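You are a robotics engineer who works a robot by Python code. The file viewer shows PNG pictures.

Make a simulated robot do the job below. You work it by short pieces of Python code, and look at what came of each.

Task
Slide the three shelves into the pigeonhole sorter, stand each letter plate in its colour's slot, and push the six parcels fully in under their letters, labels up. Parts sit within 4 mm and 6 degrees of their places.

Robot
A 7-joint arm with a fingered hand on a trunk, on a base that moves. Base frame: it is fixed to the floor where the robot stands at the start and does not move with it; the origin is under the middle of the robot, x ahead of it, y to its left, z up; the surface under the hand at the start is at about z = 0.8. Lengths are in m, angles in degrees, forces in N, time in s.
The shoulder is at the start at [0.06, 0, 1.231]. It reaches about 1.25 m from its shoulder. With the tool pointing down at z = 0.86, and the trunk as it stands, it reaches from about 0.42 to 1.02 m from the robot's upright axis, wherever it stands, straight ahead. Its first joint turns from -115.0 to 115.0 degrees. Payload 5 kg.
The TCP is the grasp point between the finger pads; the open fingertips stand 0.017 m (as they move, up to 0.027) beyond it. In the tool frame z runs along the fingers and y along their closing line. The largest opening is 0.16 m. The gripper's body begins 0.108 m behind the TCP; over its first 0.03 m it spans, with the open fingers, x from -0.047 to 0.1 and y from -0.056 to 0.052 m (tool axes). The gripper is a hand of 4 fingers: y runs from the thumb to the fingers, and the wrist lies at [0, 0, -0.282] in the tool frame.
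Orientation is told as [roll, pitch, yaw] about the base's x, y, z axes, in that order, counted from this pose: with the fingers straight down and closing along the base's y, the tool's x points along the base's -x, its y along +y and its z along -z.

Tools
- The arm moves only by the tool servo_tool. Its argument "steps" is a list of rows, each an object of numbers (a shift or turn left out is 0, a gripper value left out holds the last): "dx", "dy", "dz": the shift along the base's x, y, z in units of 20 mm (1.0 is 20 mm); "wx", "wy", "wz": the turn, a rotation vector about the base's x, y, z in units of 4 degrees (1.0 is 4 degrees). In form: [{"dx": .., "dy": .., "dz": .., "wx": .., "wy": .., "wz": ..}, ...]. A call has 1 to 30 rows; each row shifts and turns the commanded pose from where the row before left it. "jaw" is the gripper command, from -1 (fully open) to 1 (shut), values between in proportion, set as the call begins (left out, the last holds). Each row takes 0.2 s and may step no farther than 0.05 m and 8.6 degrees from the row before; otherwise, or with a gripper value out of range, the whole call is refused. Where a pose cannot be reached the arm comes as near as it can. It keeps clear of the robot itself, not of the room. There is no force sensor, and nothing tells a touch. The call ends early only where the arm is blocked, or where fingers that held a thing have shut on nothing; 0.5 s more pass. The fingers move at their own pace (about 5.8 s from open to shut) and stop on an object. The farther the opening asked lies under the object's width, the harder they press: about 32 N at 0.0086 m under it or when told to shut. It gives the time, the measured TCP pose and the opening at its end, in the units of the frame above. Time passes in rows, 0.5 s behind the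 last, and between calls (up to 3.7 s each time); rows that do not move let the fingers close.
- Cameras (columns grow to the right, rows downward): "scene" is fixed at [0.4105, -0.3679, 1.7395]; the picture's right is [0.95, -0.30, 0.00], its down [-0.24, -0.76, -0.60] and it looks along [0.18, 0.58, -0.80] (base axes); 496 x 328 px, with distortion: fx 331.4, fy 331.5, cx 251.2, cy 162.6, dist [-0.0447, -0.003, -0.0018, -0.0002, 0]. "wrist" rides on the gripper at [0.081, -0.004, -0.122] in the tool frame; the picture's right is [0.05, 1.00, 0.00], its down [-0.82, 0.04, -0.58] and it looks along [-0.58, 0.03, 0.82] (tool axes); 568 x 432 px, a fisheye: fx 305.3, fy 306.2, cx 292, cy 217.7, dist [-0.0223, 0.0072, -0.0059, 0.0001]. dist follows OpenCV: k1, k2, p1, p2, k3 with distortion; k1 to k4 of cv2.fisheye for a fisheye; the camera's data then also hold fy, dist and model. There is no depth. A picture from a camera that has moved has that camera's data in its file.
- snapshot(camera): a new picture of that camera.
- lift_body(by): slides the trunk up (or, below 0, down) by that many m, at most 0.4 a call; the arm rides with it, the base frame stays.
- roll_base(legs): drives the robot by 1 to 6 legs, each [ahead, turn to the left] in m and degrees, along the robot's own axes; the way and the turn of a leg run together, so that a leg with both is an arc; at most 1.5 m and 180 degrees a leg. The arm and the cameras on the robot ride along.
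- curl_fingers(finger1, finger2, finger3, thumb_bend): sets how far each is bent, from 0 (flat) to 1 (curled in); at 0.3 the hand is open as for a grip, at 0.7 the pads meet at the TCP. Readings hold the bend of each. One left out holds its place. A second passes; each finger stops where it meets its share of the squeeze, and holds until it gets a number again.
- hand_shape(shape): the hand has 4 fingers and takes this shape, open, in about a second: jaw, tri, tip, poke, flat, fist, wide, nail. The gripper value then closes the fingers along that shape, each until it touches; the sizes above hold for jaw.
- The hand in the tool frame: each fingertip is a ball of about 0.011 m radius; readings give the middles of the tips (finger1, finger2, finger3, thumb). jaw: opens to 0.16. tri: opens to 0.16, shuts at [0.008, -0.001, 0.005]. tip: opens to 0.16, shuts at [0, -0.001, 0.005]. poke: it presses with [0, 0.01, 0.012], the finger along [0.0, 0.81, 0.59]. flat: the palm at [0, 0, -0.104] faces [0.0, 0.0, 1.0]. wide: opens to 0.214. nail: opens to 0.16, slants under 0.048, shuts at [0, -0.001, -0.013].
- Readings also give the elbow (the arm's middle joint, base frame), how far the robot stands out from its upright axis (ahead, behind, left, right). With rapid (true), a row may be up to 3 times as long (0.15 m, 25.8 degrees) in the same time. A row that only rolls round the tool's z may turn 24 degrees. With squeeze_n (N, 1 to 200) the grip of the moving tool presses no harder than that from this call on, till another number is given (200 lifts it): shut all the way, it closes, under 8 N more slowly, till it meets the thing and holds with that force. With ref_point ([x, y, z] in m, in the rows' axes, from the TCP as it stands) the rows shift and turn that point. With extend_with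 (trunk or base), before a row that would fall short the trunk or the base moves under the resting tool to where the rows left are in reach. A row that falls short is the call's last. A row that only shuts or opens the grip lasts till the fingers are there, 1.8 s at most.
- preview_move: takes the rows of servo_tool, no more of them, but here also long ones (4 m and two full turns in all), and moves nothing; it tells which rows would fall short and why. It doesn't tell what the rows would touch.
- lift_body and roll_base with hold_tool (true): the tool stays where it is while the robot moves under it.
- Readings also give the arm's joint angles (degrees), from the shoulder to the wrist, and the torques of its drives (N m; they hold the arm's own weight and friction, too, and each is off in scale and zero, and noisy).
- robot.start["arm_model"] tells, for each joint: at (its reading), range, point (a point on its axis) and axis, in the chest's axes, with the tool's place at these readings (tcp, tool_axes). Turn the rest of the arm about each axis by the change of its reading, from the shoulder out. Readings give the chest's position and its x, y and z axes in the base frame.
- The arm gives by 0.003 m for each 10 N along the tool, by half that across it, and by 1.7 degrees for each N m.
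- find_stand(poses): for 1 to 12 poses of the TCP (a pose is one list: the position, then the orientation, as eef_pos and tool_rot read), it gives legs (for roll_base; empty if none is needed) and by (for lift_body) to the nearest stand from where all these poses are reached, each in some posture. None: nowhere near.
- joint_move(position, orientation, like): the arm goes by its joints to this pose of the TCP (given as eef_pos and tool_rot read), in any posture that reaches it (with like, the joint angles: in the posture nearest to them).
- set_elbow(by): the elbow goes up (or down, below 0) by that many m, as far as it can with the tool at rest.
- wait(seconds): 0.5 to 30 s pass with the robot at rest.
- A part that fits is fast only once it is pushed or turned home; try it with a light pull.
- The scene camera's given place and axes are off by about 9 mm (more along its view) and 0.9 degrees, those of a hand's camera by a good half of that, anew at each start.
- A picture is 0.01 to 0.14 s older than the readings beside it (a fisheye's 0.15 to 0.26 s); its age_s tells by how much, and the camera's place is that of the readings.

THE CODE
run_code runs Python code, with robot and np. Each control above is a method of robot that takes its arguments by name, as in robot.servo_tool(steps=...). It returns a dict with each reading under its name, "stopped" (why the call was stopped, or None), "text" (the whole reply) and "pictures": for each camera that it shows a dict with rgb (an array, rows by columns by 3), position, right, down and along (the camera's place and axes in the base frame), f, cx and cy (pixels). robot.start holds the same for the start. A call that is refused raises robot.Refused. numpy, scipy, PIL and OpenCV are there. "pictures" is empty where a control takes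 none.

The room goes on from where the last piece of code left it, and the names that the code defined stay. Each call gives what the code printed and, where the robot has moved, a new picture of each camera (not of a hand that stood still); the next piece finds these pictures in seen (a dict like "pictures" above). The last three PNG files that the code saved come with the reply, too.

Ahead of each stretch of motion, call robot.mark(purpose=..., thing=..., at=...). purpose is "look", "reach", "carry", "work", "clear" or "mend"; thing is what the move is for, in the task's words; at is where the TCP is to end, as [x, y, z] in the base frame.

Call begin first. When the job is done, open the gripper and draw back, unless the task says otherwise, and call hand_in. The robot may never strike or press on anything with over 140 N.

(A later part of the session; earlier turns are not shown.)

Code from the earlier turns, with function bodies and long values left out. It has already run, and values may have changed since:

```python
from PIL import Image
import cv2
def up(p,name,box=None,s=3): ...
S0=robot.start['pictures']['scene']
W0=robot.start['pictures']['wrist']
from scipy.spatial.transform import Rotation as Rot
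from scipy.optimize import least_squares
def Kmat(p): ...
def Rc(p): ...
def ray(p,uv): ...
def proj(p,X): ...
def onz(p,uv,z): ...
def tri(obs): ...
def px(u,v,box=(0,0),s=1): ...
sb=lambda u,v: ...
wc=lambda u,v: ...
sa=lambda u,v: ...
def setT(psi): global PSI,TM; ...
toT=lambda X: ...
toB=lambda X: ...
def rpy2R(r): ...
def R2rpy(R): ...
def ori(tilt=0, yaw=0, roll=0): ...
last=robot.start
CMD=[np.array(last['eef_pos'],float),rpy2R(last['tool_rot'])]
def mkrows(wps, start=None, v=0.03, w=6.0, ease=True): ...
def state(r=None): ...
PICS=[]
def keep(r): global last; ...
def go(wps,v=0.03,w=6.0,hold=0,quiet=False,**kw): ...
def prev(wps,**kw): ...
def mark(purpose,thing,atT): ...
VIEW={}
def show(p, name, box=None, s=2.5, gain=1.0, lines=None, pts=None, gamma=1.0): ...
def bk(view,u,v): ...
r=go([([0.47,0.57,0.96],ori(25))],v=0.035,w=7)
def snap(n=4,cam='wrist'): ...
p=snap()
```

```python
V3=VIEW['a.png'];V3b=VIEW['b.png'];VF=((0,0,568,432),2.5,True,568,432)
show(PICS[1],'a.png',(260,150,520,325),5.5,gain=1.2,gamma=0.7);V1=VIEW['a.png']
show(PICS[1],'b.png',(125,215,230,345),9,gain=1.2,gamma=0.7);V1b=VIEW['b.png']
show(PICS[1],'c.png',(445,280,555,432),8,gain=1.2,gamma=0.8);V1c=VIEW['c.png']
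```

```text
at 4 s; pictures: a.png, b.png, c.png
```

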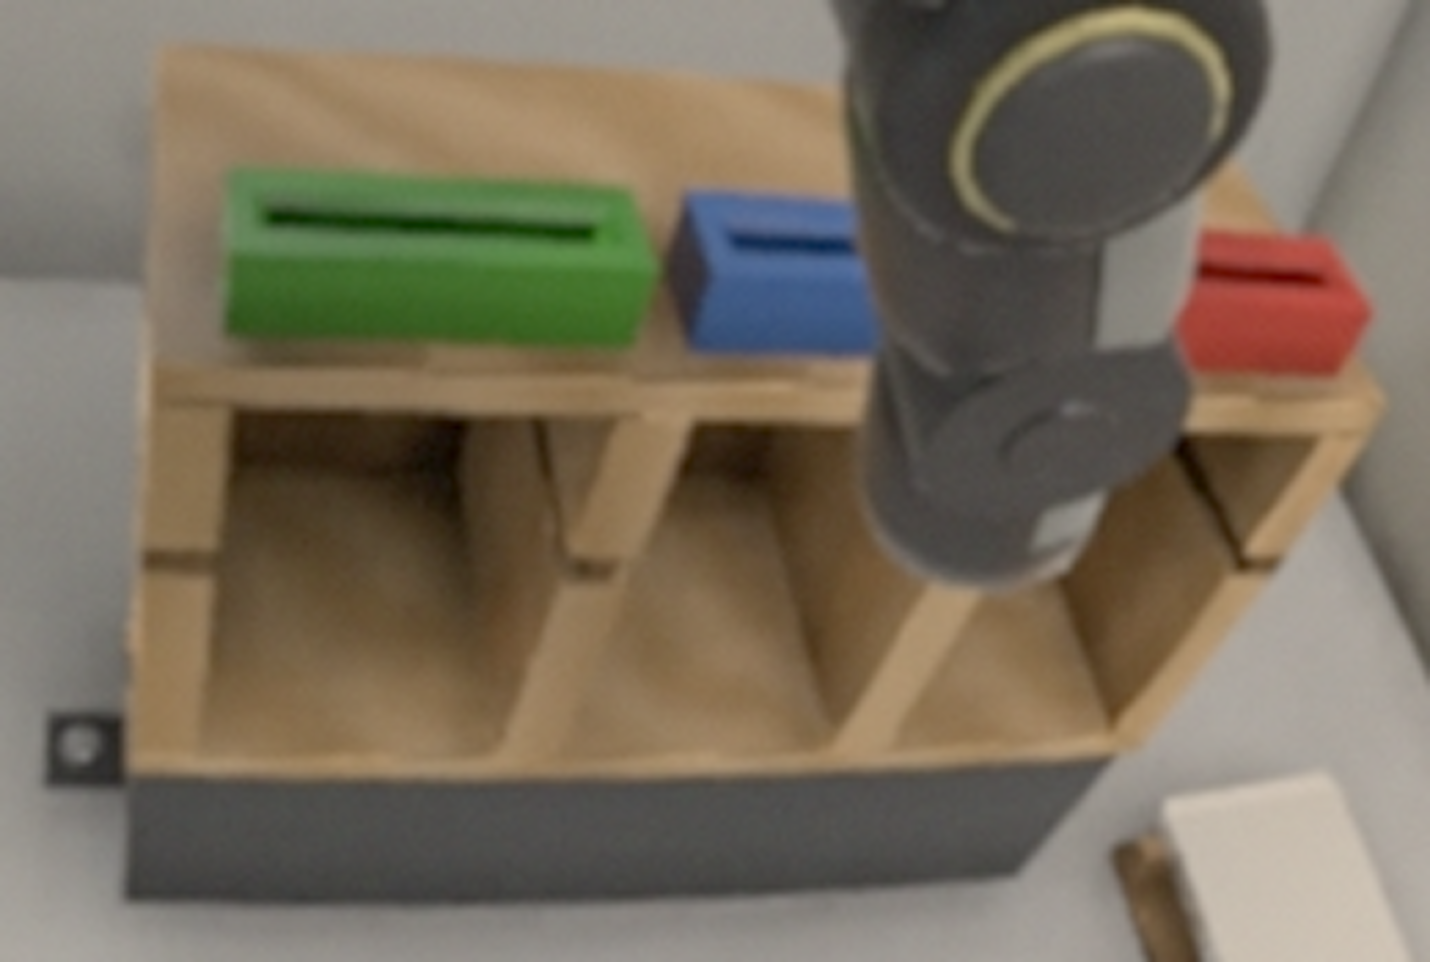

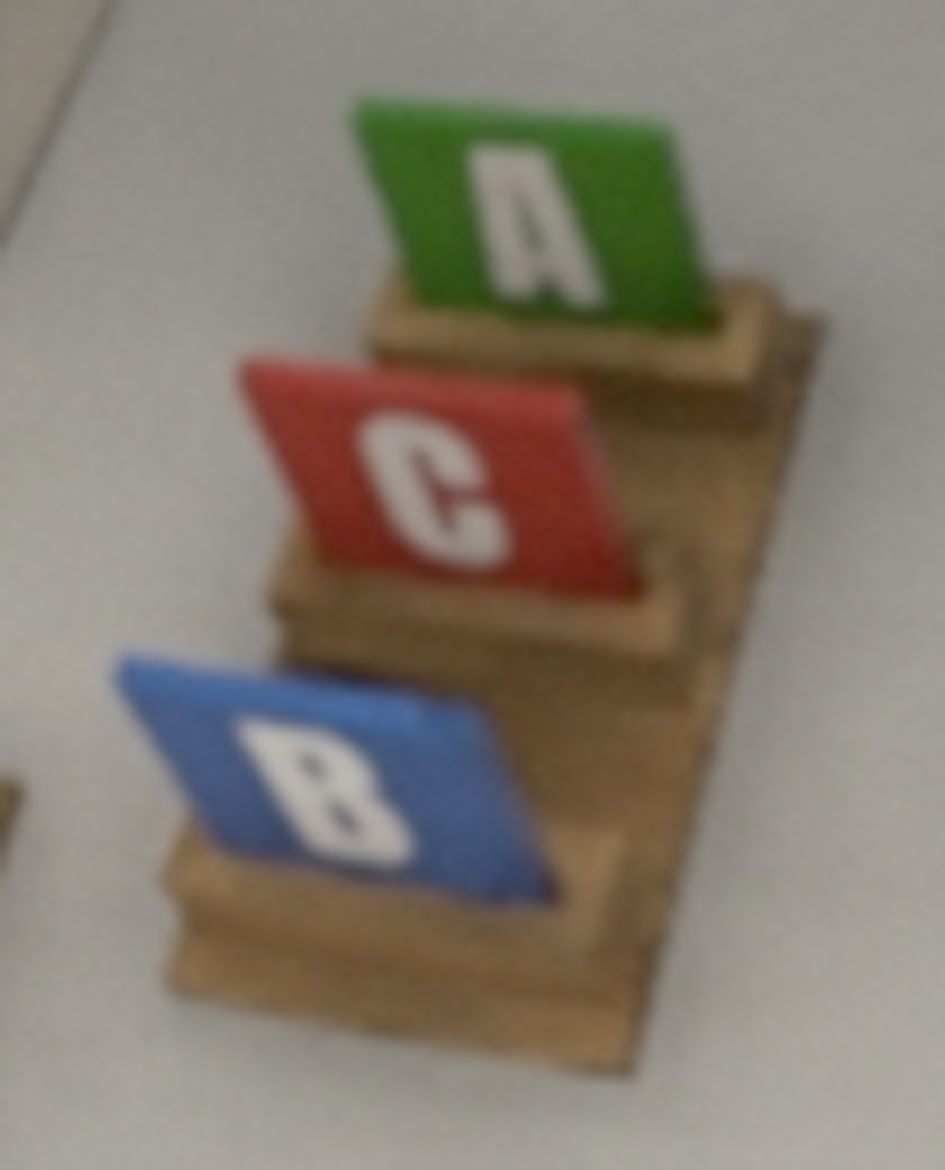

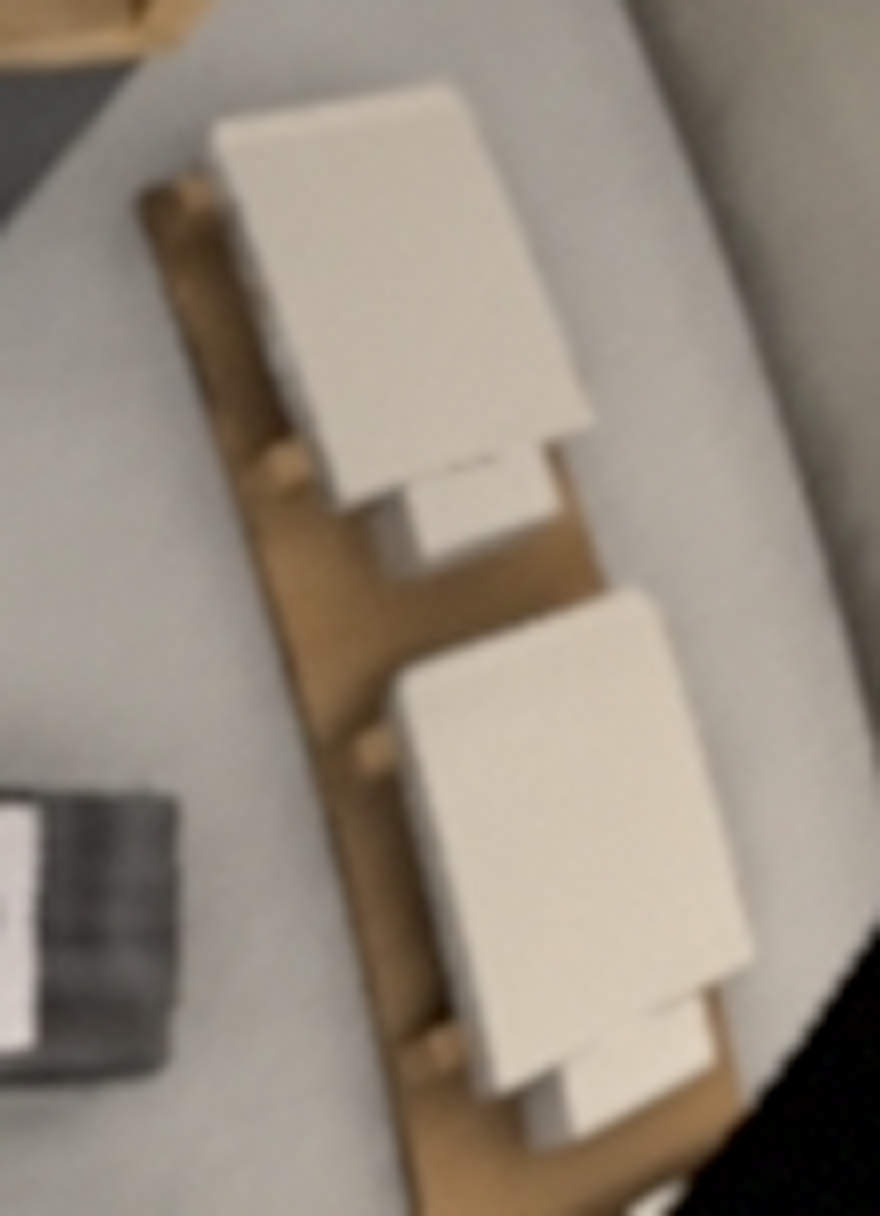

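```python
# nominal mount
mp=np.mean([p['rot'].T@(p['position']-p['eef']) for p in PICS],0)
mR=Rot.from_matrix([p['rot'].T@Rc(p) for p in PICS]).mean().as_matrix()
print(mp,[np.round(p['rot'].T@(p['position']-p['eef']),4) for p in PICS]);print(mR)
def toolpose(p):
    R=Rc(p)@mR.T; return p['position']-R@mp,R
rv=lambda d:Rot.from_rotvec(np.radians(d)).as_matrix()
PAR={};PRI={}
def addp(k,v,sig=None):
    PAR[k]=np.atleast_1d(np.array(v,float)).copy()
    if sig is not None: PRI[k]=(PAR[k].copy(),np.ones_like(PAR[k])*sig)
addp('mt',[0,0,0],0.003);addp('mr',[0,0,0],0.4);addp('st',[0,0,0],0.007);addp('sr',[0,0,0],0.6)
for k,v in dict(u0=.467,v0=.685,ya=0,P=.08,t=.015,W=.128,zt=.8,zp=.865,zf=.873,zs=.925,zh=.933,zc=.98,zo=.988,D=.092,Di=.085,ins=.002,hw=.035,h0=.008,h1=.028,hz=1.006).items(): addp(k,v,5 if k=='ya' else .02)
def cam(i,A=None):
    A=A or PAR
    if i=='S' or (not isinstance(i,str) and PICS[i]['cam']=='scene'):
        q=dict(S0 if i=='S' else PICS[i]);R=Rc(S0)@rv(A['sr']);q['position']=S0['position']+A['st']
    else:
        q=dict(PICS[i]);t,Rt=toolpose(q)
        if ('pt',i) in A: t=t+A[('pt',i)];Rt=rv(A[('pr',i)])@Rt
        R=Rt@mR@rv(A['mr']);q['position']=t+Rt@(mp+A['mt']);q['tp']=t;q['tR']=Rt
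    q['right'],q['down'],q['along']=R.T
    return q
def sorterpt(e,A=None):
    A=A or PAR;d={k:v[0] for k,v in A.items() if isinstance(k,str) and len(v)==1}
    a,b,z=eval(e,{},d) if isinstance(e,str) else e
    c,s=np.cos(np.radians(d['ya'])),np.sin(np.radians(d['ya']))
    return np.array([d['u0']+c*a-s*b,d['v0']+s*a+c*b,z])
OBS=[]
def ob(i,view,d,sig=0.5):
    for k,uv in d.items(): OBS.append((i,k,view(*uv) if callable(view) else bk(view,*uv),sig))
ob(3,V3,{'-W,0,zp':(91,853),'W,0,zp':(1385,905),'-P/2-t/2,0,zc':(432,262),'-P/2+t/2,0,zc':(523,262),'-P/2-t/2,0,zh':(445,490),'-P/2+t/2,0,zh':(528,490),'-P/2-t/2,0,zs':(449,533),'-P/2+t/2,0,zs':(532,532),'-P/2+t/2,0,zf':(550,848),
'P/2-t/2,0,zc':(958,270),'P/2+t/2,0,zc':(1050,276),'P/2-t/2,0,zh':(946,505),'P/2+t/2,0,zh':(1031,508),'P/2-t/2,0,zs':(943,545),'P/2+t/2,0,zs':(1026,548),'P/2-t/2,0,zf':(912,864),'P/2+t/2,0,zf':(990,868),
'-1.5*P+t/2,0,zf':(143,823),'1.5*P-t/2,0,zf':(1336,872),'-1.5*P+t/2,0,zs':(88,527),'-1.5*P+t/2,0,zh':(80,490),'1.5*P-t/2,0,zs':(1397,570),'1.5*P-t/2,0,zh':(1408,535),
'-1.5*P+t/2,Di,zf':(272,630),'1.5*P-t/2,Di,zf':(1232,665),'-P/2+t/2,Di,zf':(608,642),'P/2-t/2,Di,zf':(890,650),'-hw,h0,hz':(518,85),'hw,h0,hz':(976,93)})
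ob(3,VF,{'-W+ins,ins,zt':(398,724),'W-ins,ins,zt':(961,750),'#rackFL':(62,716),'#rackFR':(160,751),'#BtopL':(46,590),'#ClabBL':(803,951),'#ClabBR':(951,964),'#AlabBL':(254,949),'#AlabBR':(379,977),'#AlabFL':(214,1056)},0.7)
ob(3,V3b,{'#s3FL':(355,500),'#s3FR':(717,410),'#s3tabL':(495,562),'#s3tabR':(682,510),'#srBL':(76,212)})
ob(1,V1,{'-W+ins,ins,zt':(126,897),'W-ins,ins,zt':(1020,873),'-W,D,zo':(160,45),'W,0,zo':(1385,400),'W,0,zp':(1135,750),'-W,0,zp':(128,778),'-1.5*P+t/2,0,zc':(232,408),'-1.5*P+t/2,0,zh':(219,551),'-1.5*P+t/2,0,zs':(216,572),'-1.5*P+t/2,0,zf':(199,760),
'-P/2-t/2,0,zc':(617,417),'-P/2+t/2,0,zc':(694,419),'-P/2-t/2,0,zh':(565,558),'-P/2+t/2,0,zh':(635,559),'-P/2-t/2,0,zs':(558,580),'1.5*P-t/2,0,zc':(1320,434),'1.5*P-t/2,0,zh':(1247,555),'1.5*P-t/2,0,zs':(1235,572),'1.5*P-t/2,0,zf':(1113,738),
'-P-hw,h1,hz':(230,168),'-P+hw,h1,hz':(634,188),'-P-hw,h0,hz':(224,250),'-P+hw,h0,hz':(660,266),'-P-hw,h0,zo':(224,336),'-P+hw,h0,zo':(638,348),'-hw,h1,hz':(688,190),'-hw,h0,hz':(713,270),'-hw,h0,zo':(692,352),'P+hw,h0,hz':(1373,310),'P+hw,h1,hz':(1328,238),'P+hw,h0,zo':(1338,375)})
ob(1,V1c,{'#s3FL':(343,506),'#s3FR':(597,422),'#s3tabL':(428,562),'#s3tabR':(561,508),'#srBL':(137,195)})
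ob(1,V1b,{'#rackFL':(168,995),'#rackFR':(636,1078),'#BtopL':(114,668),'#BtopR':(480,715),'#CtopL':(238,365),'#CtopR':(577,398),'#AtopL':(352,105),'#AtopR':(670,130)})
ob(1,wc,{'#ClabBL':(377,131),'#ClabBR':(296,128),'#AlabBL':(725,63),'#AlabBR':(622,61)},0.7)
w0c=lambda u,v:px(u,v,(140,160),7)
ob(0,w0c,{'-W+ins,ins,zt':(570,178),'-W+ins,D-ins,zt':(795,335),'-W,0,zp':(512,297),'-W,D,zp':(775,475),'-W,D,zo':(718,795),'-W,0,zo':(400,592),'-P-hw,h0,hz':(385,680),'-P-hw,h1,hz':(457,727)},0.7)
ob(0,wc,{'#rackFL':(670,260),'#rackFR':(599,330),'#BtopR':(614,373),'#AtopR':(730,470),'#CtopR':(674,421)},0.8)
ob('S',sb,{'-W+ins,ins,zt':(493,438),'W-ins,ins,zt':(910,571),'-W,D,zo':(568,99),'W,D,zo':(1028,230),'-W,0,zo':(506,212),'W,0,zp':(938,503),'-W,0,zp':(497,370),'#rackFL':(165,387),'#rackFR':(280,429),'#BtopR':(279,320),'#BtopL':(188,292),'#AtopR':(359,200),'#AtopL':(273,172),'#CtopL':(231,232),'#s3FL':(972,688),'#s3FR':(1115,724),'#srBL':(975,578)},0.5)
TOBS=[]
def point(k,A): return A[k] if k[0]=='#' else sorterpt(k,A)
def solve(verbose=True):
    for i,k,uv,s in OBS:
        if i!='S' and PICS[i]['cam']=='wrist' and ('pt',i) not in PAR: addp(('pt',i),[0,0,0],0.0008);addp(('pr',i),[0,0,0],0.12)
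    for i,k,uv,s in OBS:
        if k[0]=='#' and k not in PAR:
            o=[(cam(j),u) for j,kk,u,_ in OBS if kk==k]
            if len(o)>1: addp(k,toT(tri(o)[0]),0.1)
    O=[o for o in OBS if o[1][0]!='#' or o[1] in PAR]
    keys=list(PAR);ix=np.cumsum([0]+[len(PAR[k]) for k in keys]);ids=list(dict.fromkeys(o[0] for o in O))
    un=lambda x:{k:x[ix[j]:ix[j+1]] for j,k in enumerate(keys)}
    def res(x,rep=False):
        A=un(x);out=[];pts={k:toB(point(k,A)) for k in {o[1] for o in O}}
        for i in ids:
            oo=[o for o in O if o[0]==i];e=proj(cam(i,A),[pts[o[1]] for o in oo])-np.array([o[2] for o in oo])
            if rep: print(i,'rms',np.sqrt((e**2).mean()).round(2),[(o[1],x.round(1)) for o,x in zip(oo,e) if np.abs(x).max()>1.2])
            out.append((e/np.array([o[3] for o in oo])[:,None]).ravel())
        for f in TOBS: out.append(f(A))
        for k,(m,s) in PRI.items(): out.append((A[k]-m)/s)
        return np.concatenate(out)
    x0=np.concatenate([PAR[k] for k in keys]);sc=np.concatenate([np.minimum(PRI[k][1],0.3 if PRI[k][1][0]>0.11 else 0.002) for k in keys])
    r=least_squares(res,x0,x_scale=sc,loss='soft_l1',f_scale=2,max_nfev=25)
    PAR.update(un(r.x));sd=un(np.sqrt(np.diag(np.linalg.inv(r.jac.T@r.jac))));res(r.x,True)
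    if verbose:
        for k in keys: print(k,PAR[k],'+-',sd[k])
    return sd
sd=solve()
show(PICS[3],'a.png',(50,150,160,300),7,gain=1.2,gamma=0.6,pts=proj(cam(3),[cam(3)['tp']+cam(3)['tR']@np.array(t) for t in PICS[3]['tips']]));Va=VIEW['a.png']
show(PICS[3],'b.png',(395,180,495,270),9,gain=1.2,gamma=0.6,pts=proj(cam(3),[cam(3)['tp']+cam(3)['tR']@np.array(t) for t in PICS[3]['tips']]));Vb=VIEW['b.png']
```

```text
[ 0.0817 -0.003  -0.1231] [array([ 0.083 , -0.0037, -0.123 ]), array([ 0.0809, -0.0044, -0.1225]), array([ 0.0814, -0.002 , -0.1234]), array([ 0.0814, -0.002 , -0.1234])]
[[ 0.0522 -0.8158 -0.576 ]
 [ 0.9986  0.0427  0.0301]
 [ 0.0001 -0.5768  0.8169]]
3 rms 0.34 []
1 rms 0.44 [('-W,0,zp', array([-0.6,  1.3]))]
0 rms 0.53 []
S rms 0.29 []
mt [-0.0012 -0.0002  0.0008] +- [0.0023 0.0021 0.0025]
mr [-0.7266 -0.275   0.1136] +- [0.2029 0.1866 0.1643]
st [-0.001   0.0046 -0.0066] +- [0.0054 0.0056 0.0054]
sr [-0.1767 -0.2129 -0.317 ] +- [0.2935 0.2703 0.2242]
u0 [0.4626] +- [0.0019]
v0 [0.6756] +- [0.002]
ya [0.3991] +- [0.2485]
P [0.0803] +- [0.0004]
t [0.0141] +- [0.0002]
W [0.1265] +- [0.0007]
zt [0.807] +- [0.0032]
zp [0.8738] +- [0.0029]
zf [0.8814] +- [0.0029]
zs [0.9432] +- [0.0027]
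zh [0.9501] +- [0.0027]
zc [0.988] +- [0.0026]
zo [0.9973] +- [0.0026]
D [0.0916] +- [0.0009]
Di [0.0852] +- [0.001]
ins [0.0019] +- [0.0004]
hw [0.0351] +- [0.0002]
h0 [0.0072] +- [0.0004]
h1 [0.0282] +- [0.0005]
hz [1.0151] +- [0.0026]
('pt', 3) [ 0.0009 -0.0004 -0.0005] +- [0.0008 0.0007 0.0007]
('pr', 3) [-0.0641 -0.0483  0.0954] +- [0.1097 0.1018 0.1055]
('pt', 1) [-0.0011  0.0007  0.0002] +- [0.0008 0.0007 0.0006]
('pr', 1) [ 0.1509  0.0824 -0.1138] +- [0.1157 0.1035 0.1044]
('pt', 0) [ 0.0002 -0.0003  0.0002] +- [0.0008 0.0008 0.0008]
('pr', 0) [-0.11   -0.0163 -0.0076] +- [0.1254 0.1123 0.1138]
#rackFL [0.1419 0.6392 0.8059] +- [0.0024 0.0021 0.0033]
#rackFR [0.2202 0.6367 0.8035] +- [0.0022 0.002  0.0033]
#BtopL [0.1526 0.6591 0.8734] +- [0.0026 0.0022 0.0033]
#ClabBL [0.508  0.5695 0.8237] +- [0.0022 0.0026 0.0039]
#ClabBR [0.5536 0.5599 0.8275] +- [0.0026 0.0027 0.0043]
#AlabBL [0.3349 0.5422 0.8271] +- [0.0022 0.0022 0.0033]
#AlabBR [0.3813 0.5422 0.8297] +- [0.0021 0.0022 0.0033]
#s3FL [0.6353 0.6042 0.826 ] +- [0.0026 0.0027 0.0035]
#s3FR [0.7097 0.6109 0.825 ] +- [0.003  0.0029 0.0035]
#s3tabL [0.652  0.5891 0.8276] +- [0.0034 0.003  0.0042]
#s3tabR [0.693  0.5944 0.8242] +- [0.004  0.0031 0.0043]
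#srBL [0.6234 0.686  0.8047] +- [0.0025 0.003  0.0037]
#BtopR [0.2102 0.6568 0.8763] +- [0.0022 0.002  0.0034]
#CtopL [0.1517 0.7185 0.8673] +- [0.008  0.0107 0.0141]
#CtopR [0.2114 0.7115 0.8752] +- [0.0022 0.0021 0.0034]
#AtopL [0.1564 0.7707 0.8712] +- [0.012  0.0199 0.0217]
#AtopR [0.2139 0.7661 0.8743] +- [0.0022 0.0022 0.0034]
at 4 s; pictures: a.png, b.png
```

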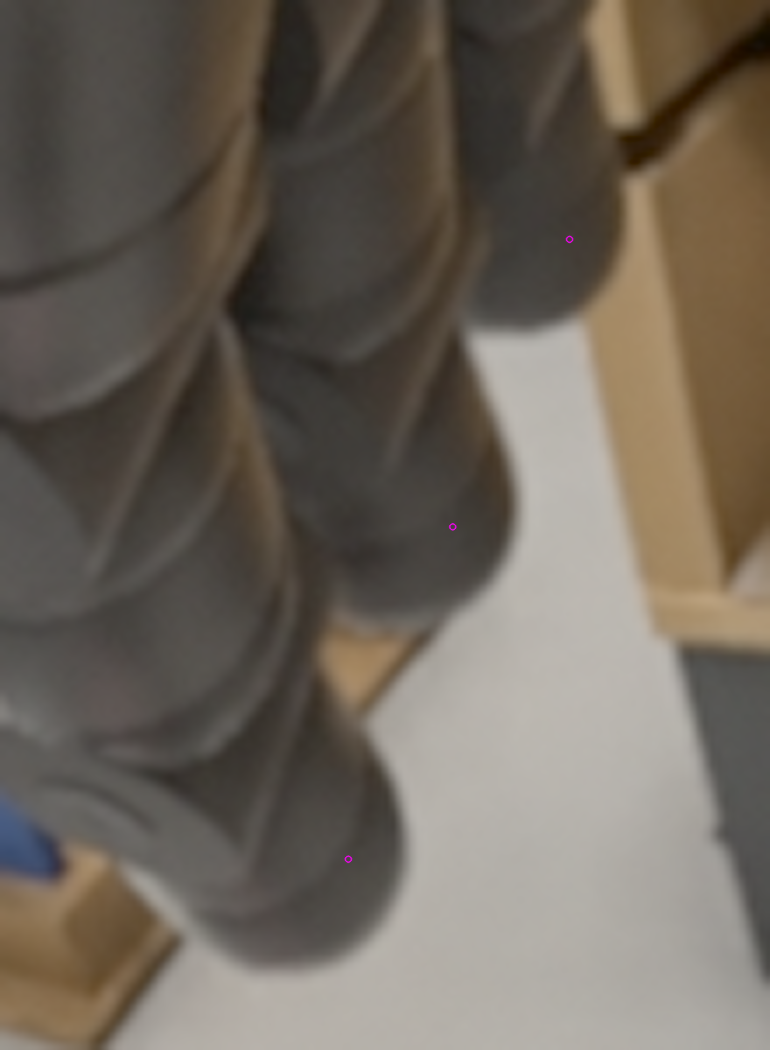

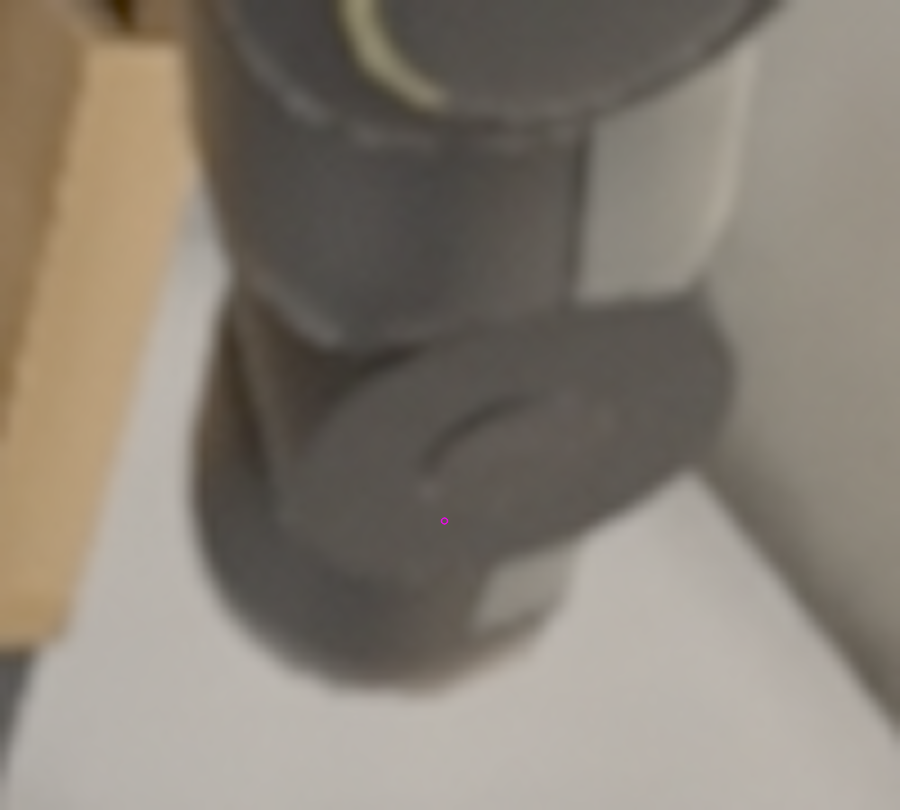

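```python
for p in PICS:
    t,R=toolpose(p);print(toT(t-p['cmd'][0])*1000,toT(p['eef']-p['cmd'][0])*1000,toT(np.degrees(Rot.from_matrix(R@p['cmd'][1].T).as_rotvec())))
AM=robot.start['arm_model']
def fk(q,chest=None,all=False):
    M=np.eye(4);pts=[]
    for j in range(7):
        a=np.array(AM['axis'][j]);a=a/np.linalg.norm(a);c=np.array(AM['point'][j]);R=rv(a*(q[j]-AM['at'][j]))
        pts.append((M@np.r_[c,1])[:3]);T=np.eye(4);T[:3,:3]=R;T[:3,3]=c-R@c;M=M@T
    ch=np.array(chest if chest is not None else last['chest position'])
    t=(M@np.r_[AM['tcp'],1])[:3]+ch
    return (t,M[:3,:3]@np.array(AM['tool_axes']).T,np.array(pts)+ch) if all else t
for p in PICS: print('fk',toT(fk(p['q'])-p['cmd'][0])*1000)
SIL=[]
def sil(i,view,f,pts): SIL.append((i,f,np.array([bk(view,*q) for q in pts])))
sil(3,Va,0,[(406,850),(398,900),(368,940),(325,963),(280,969),(240,960)])
sil(3,Va,1,[(517,510),(510,555),(482,595),(440,622),(395,630)])
sil(3,Va,2,[(623,220),(615,270),(585,312),(545,330),(505,332)])
sil(3,Vb,3,[(192,490),(205,565),(245,630),(310,676),(390,695),(460,690)])
addp('rf',0.011,0.0005);addp('rth',0.0125,0.001)
def silres(A):
    out=[]
    for i,f,uv in SIL:
        c=cam(i,A);X=c['tp']+c['tR']@np.array(PICS[i]['tips'][f])-c['position'];d=ray(c,uv)
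        out.append((np.linalg.norm(np.cross(d,X),axis=1)-A['rth' if f==3 else 'rf'][0])/0.0006)
    return np.concatenate(out)
TOBS.append(silres)
sd=solve(False);print(silres(PAR).round(1))
def pr(*ks):
    for k in ks: print(k,PAR[k],'+-',sd[k])
pr('mt','mr','st','sr','rf','rth','u0','v0','ya','P','t','zt','zf','zs','zh','zc','zo','hz','#s3FL','#s3FR','#s3tabL','#s3tabR')
for uv in [(972,688),(1115,724),(935,882),(1085,922),(893,1110),(1056,1155),(925,1152),(1010,1176)]: print(toT(onz(cam('S'),sb(*uv),PAR['#s3FL'][2])))
```

```text
[-0.7636 -1.2181 -0.0895] [0. 0. 0.] [0.0213 0.0536 0.0972]
[-0.0337  2.6407 -0.9504] [-1.6953  1.8829 -0.4   ] [ 0.0283 -0.0587  0.0645]
[-1.181   2.5737  0.3015] [-0.1258  2.4072 -0.2   ] [-0.0501  0.1899  0.0026]
[-1.181   2.5737  0.3015] [-0.1258  2.4072 -0.2   ] [-0.0501  0.1899  0.0026]
fk [-0.4066  0.481   0.5845]
fk [-1.3863  1.8731  0.3646]
fk [-0.5099  2.3694  0.9797]
fk [-0.5099  2.3694  0.9797]
3 rms 0.34 []
1 rms 0.44 [('-W+ins,ins,zt', array([-0.9, -1.2]))]
0 rms 0.57 []
S rms 0.29 []
[-1.  -0.   0.2  0.   0.1  0.   0.1  0.6  0.4  0.2 -0.  -1.2 -0.2  0.3 -0.1 -0.4  0.4  0.2 -0.1 -0.6 -0.5  0.4]
mt [-0.0002 -0.0058  0.0037] +- [0.0006 0.0007 0.0008]
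mr [-0.9245 -0.1017 -0.0162] +- [0.1908 0.1574 0.1296]
st [ 0.0016  0.0035 -0.0093] +- [0.0053 0.0051 0.005 ]
sr [-0.2337 -0.1401 -0.4797] +- [0.2941 0.2681 0.2005]
rf [0.0107] +- [0.0004]
rth [0.0123] +- [0.0005]
u0 [0.467] +- [0.0008]
v0 [0.6755] +- [0.0011]
ya [0.6394] +- [0.2058]
P [0.0801] +- [0.0003]
t [0.0141] +- [0.0002]
zt [0.8053] +- [0.0018]
zf [0.8794] +- [0.0014]
zs [0.941] +- [0.0012]
zh [0.9479] +- [0.0011]
zc [0.9857] +- [0.001]
zo [0.995] +- [0.0011]
hz [1.0128] +- [0.001]
#s3FL [0.6397 0.6052 0.8238] +- [0.0019 0.0018 0.0024]
#s3FR [0.7141 0.6123 0.8227] +- [0.0024 0.002  0.0023]
#s3tabL [0.6564 0.5902 0.8254] +- [0.0028 0.0022 0.0032]
#s3tabR [0.6972 0.5957 0.822 ] +- [0.0035 0.0024 0.0034]
[0.6398 0.6037 0.8238]
[0.7146 0.611  0.8238]
[0.6473 0.486  0.8238]
[0.7211 0.4931 0.8238]
[0.6561 0.3653 0.8238]
[0.7309 0.373  0.8238]
[0.6745 0.3517 0.8238]
[0.7132 0.3555 0.8238]
at 4 s; pictures: none, as the robot has not moved
```

```python
mark('reach','first shelf',[0.693,0.36,0.825])
r=keep(robot.hand_shape(shape='tip'));print(r['text'])
```

```text
time_s: 5.3
eef_pos: [0.7269, 0.1385, 0.9596]
tool_rot: [0.3, -24.9, 50.1]
grip_width: 0.1601
shape: tip
bend: [0.03, 0.3, 0.03, 0.25]
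fingertips: [[0.0299, 0.1214, -0.0131], [0.0, 0.0903, 0.006], [-0.0304, 0.122, -0.0132], [-0.0001, -0.0933, 0.0041]]
joint angles: [20.8, 42.0, 32.0, 114.5, -10.5, 11.3, -129.1]
joint torques: [2.1, -34.64, 7.84, -9.44, 0.27, -0.31, 0.15]
elbow: [0.4068, -0.1083, 1.5781]
trunk travel left (down, up): [-0.586, 0.404]
robot x, y, heading: [-0.0008, 0.001, -0.2]
stands out: [0.821, 0.31, 0.35, 0.35]
chest position: [0.0006, -0.0002, 1.2314]
chest axes: [[1.0, 0.0, -0.0001], [0.0, 1.0, 0.0], [0.0001, 0.0, 1.0]]
at 5 s; pictures: scene, wrist
```

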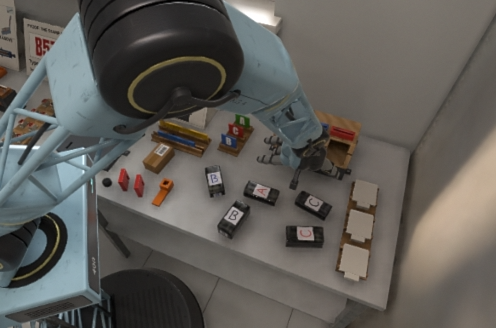

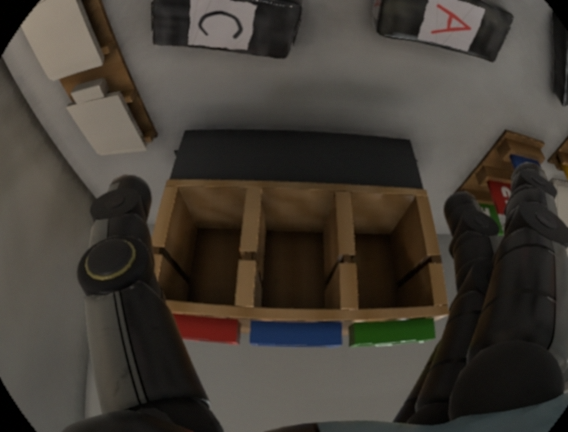

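```python
p=snap()
r=keep(robot.curl_fingers(finger1=1.0,finger2=0.53,finger3=1.0,thumb_bend=0.53));print(r['text'])
```

```text
pic 4 wrist t None sd 3.65
time_s: 6.6
eef_pos: [0.7269, 0.1385, 0.9596]
tool_rot: [0.3, -24.9, 50.1]
grip_width: 0.1289
shape: fingers
bend: [0.4, 0.46, 0.42, 0.35]
fingertips: [[0.0298, 0.0657, 0.0163], [0.0004, 0.0578, 0.0107], [-0.0298, 0.0586, 0.0184], [0.0006, -0.0748, 0.0076]]
joint angles: [20.8, 42.0, 31.9, 114.5, -10.5, 11.3, -129.1]
joint torques: [3.02, -34.72, 8.02, -9.51, 0.28, -0.42, 0.13]
elbow: [0.4068, -0.1083, 1.5781]
trunk travel left (down, up): [-0.586, 0.404]
robot x, y, heading: [-0.0008, 0.001, -0.2]
stands out: [0.807, 0.31, 0.35, 0.35]
chest position: [0.0006, -0.0002, 1.2314]
chest axes: [[1.0, 0.0, -0.0001], [0.0, 1.0, -0.0001], [0.0001, 0.0001, 1.0]]
at 7 s; pictures: scene, wrist
```

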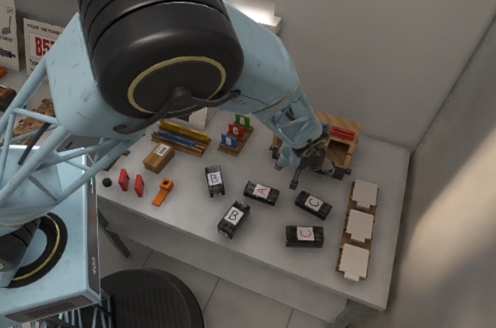

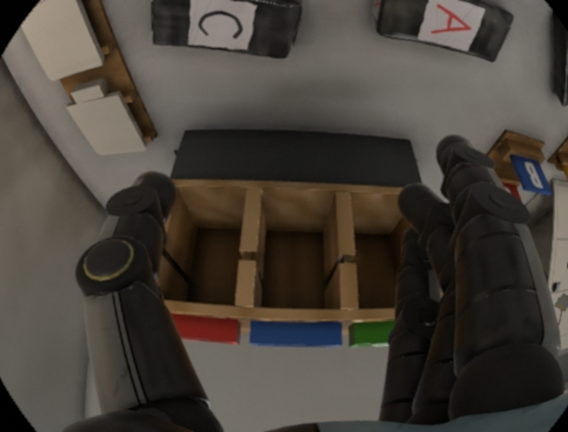

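```python
r=go([([0.692,0.365,0.89],ori(20,5.5))],v=0.03,w=7)
p=snap();show(p,'a.png',gain=1.2,gamma=0.8)
```

```text
t 9.5 stop None T [0.6896 0.3659 0.8878] err [-2.4218  0.888  -2.2   ] rerr [ 0.01 -0.09 -0.03] w 0.0295 bend [0.84, 0.53, 0.78, 0.53]
  tips [[0.03, -0.0198, -0.0151], [0.0004, 0.0452, 0.0056], [-0.0292, -0.0112, -0.0008], [0.0004, -0.0473, 0.0048]] q [44.9, 56.3, 34.9, 97.8, -18.1, 28.8, -154.6] tau [3.37, -40.9, 9.56, -8.95, 0.35, -0.13, 0.06]
pic 5 wrist t None sd 3.89
at 10 s; pictures: scene, wrist, a.png
```

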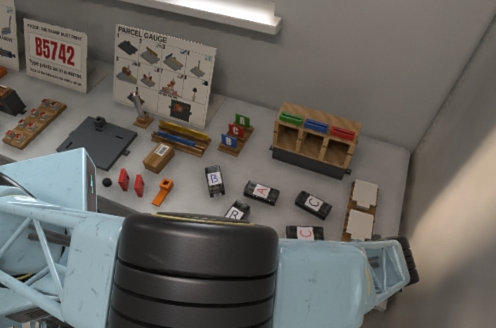

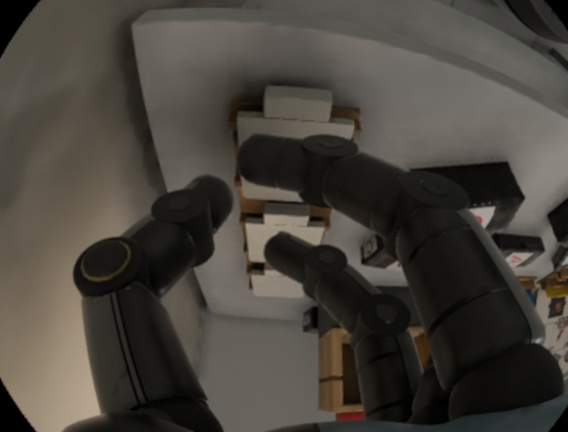

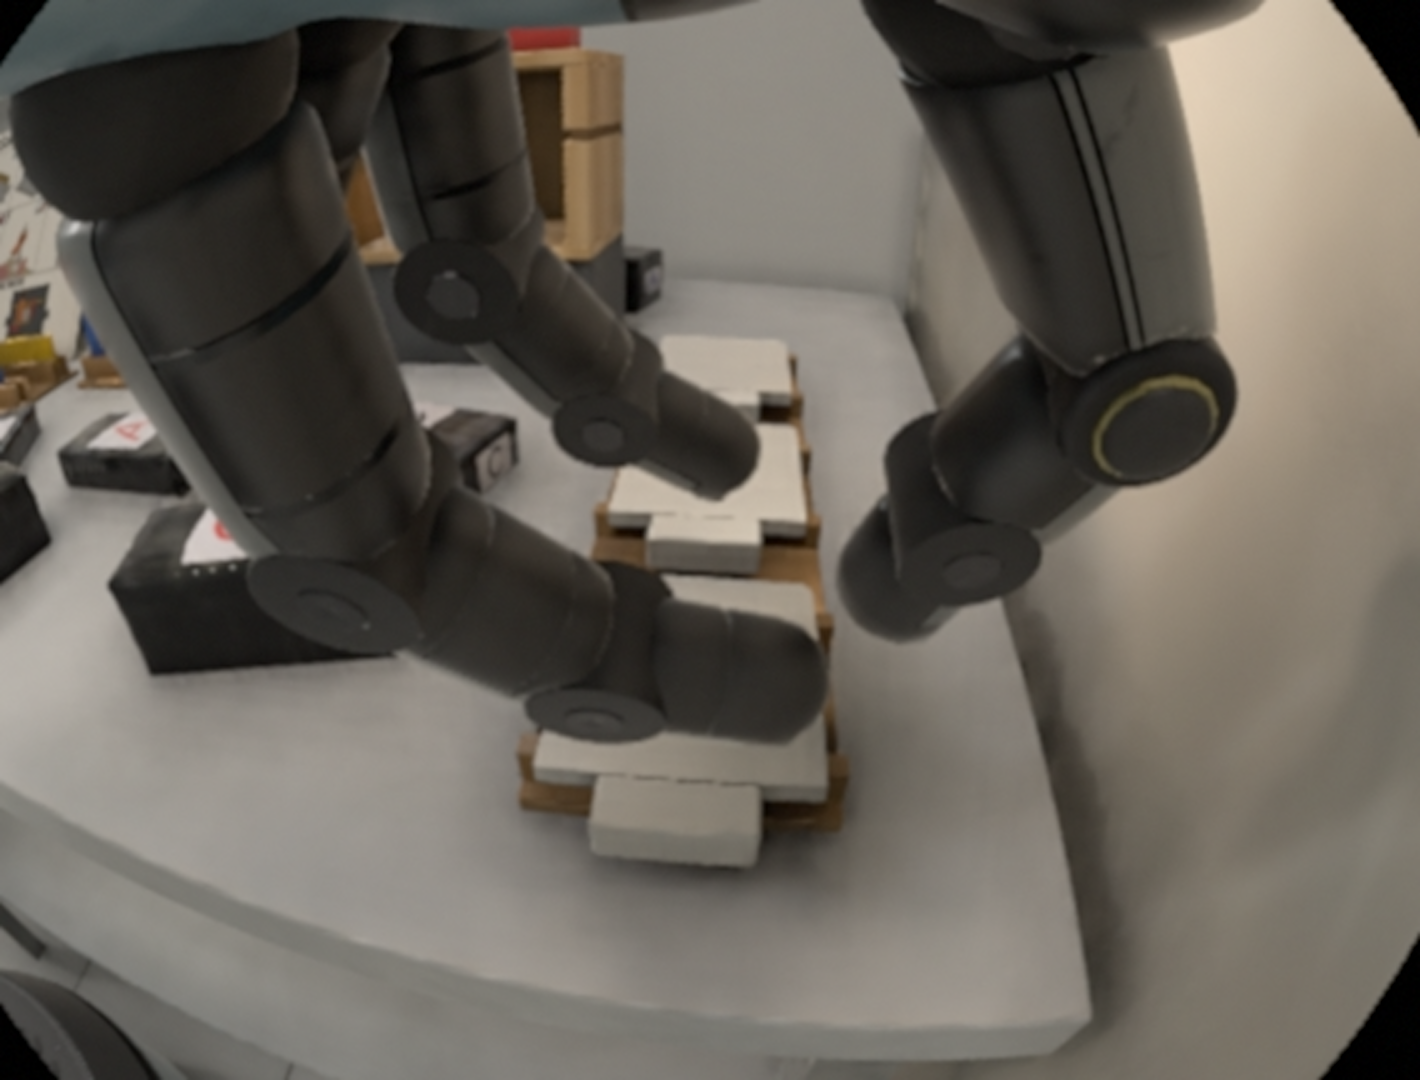

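```python
p=snap();show(p,'a.png',gain=1.2,gamma=0.8)
show(PICS[5],'b.png',(195,275,350,360),9,gain=1.2,gamma=0.8);V5=VIEW['b.png']
show(PICS[5],'c.png',(190,5,345,240),5.5,gain=1.1,gamma=0.9);V5b=VIEW['c.png']
print(np.abs(PICS[6]['rgb']-PICS[5]['rgb']).mean(),PICS[5]['position'],PICS[6]['position'])
```

```text
pic 6 wrist t None sd 4.6
1.5550832 [ 0.7001 -0.2593  0.9748] [ 0.7001 -0.2593  0.9748]
at 10 s; pictures: a.png, b.png, c.png
```

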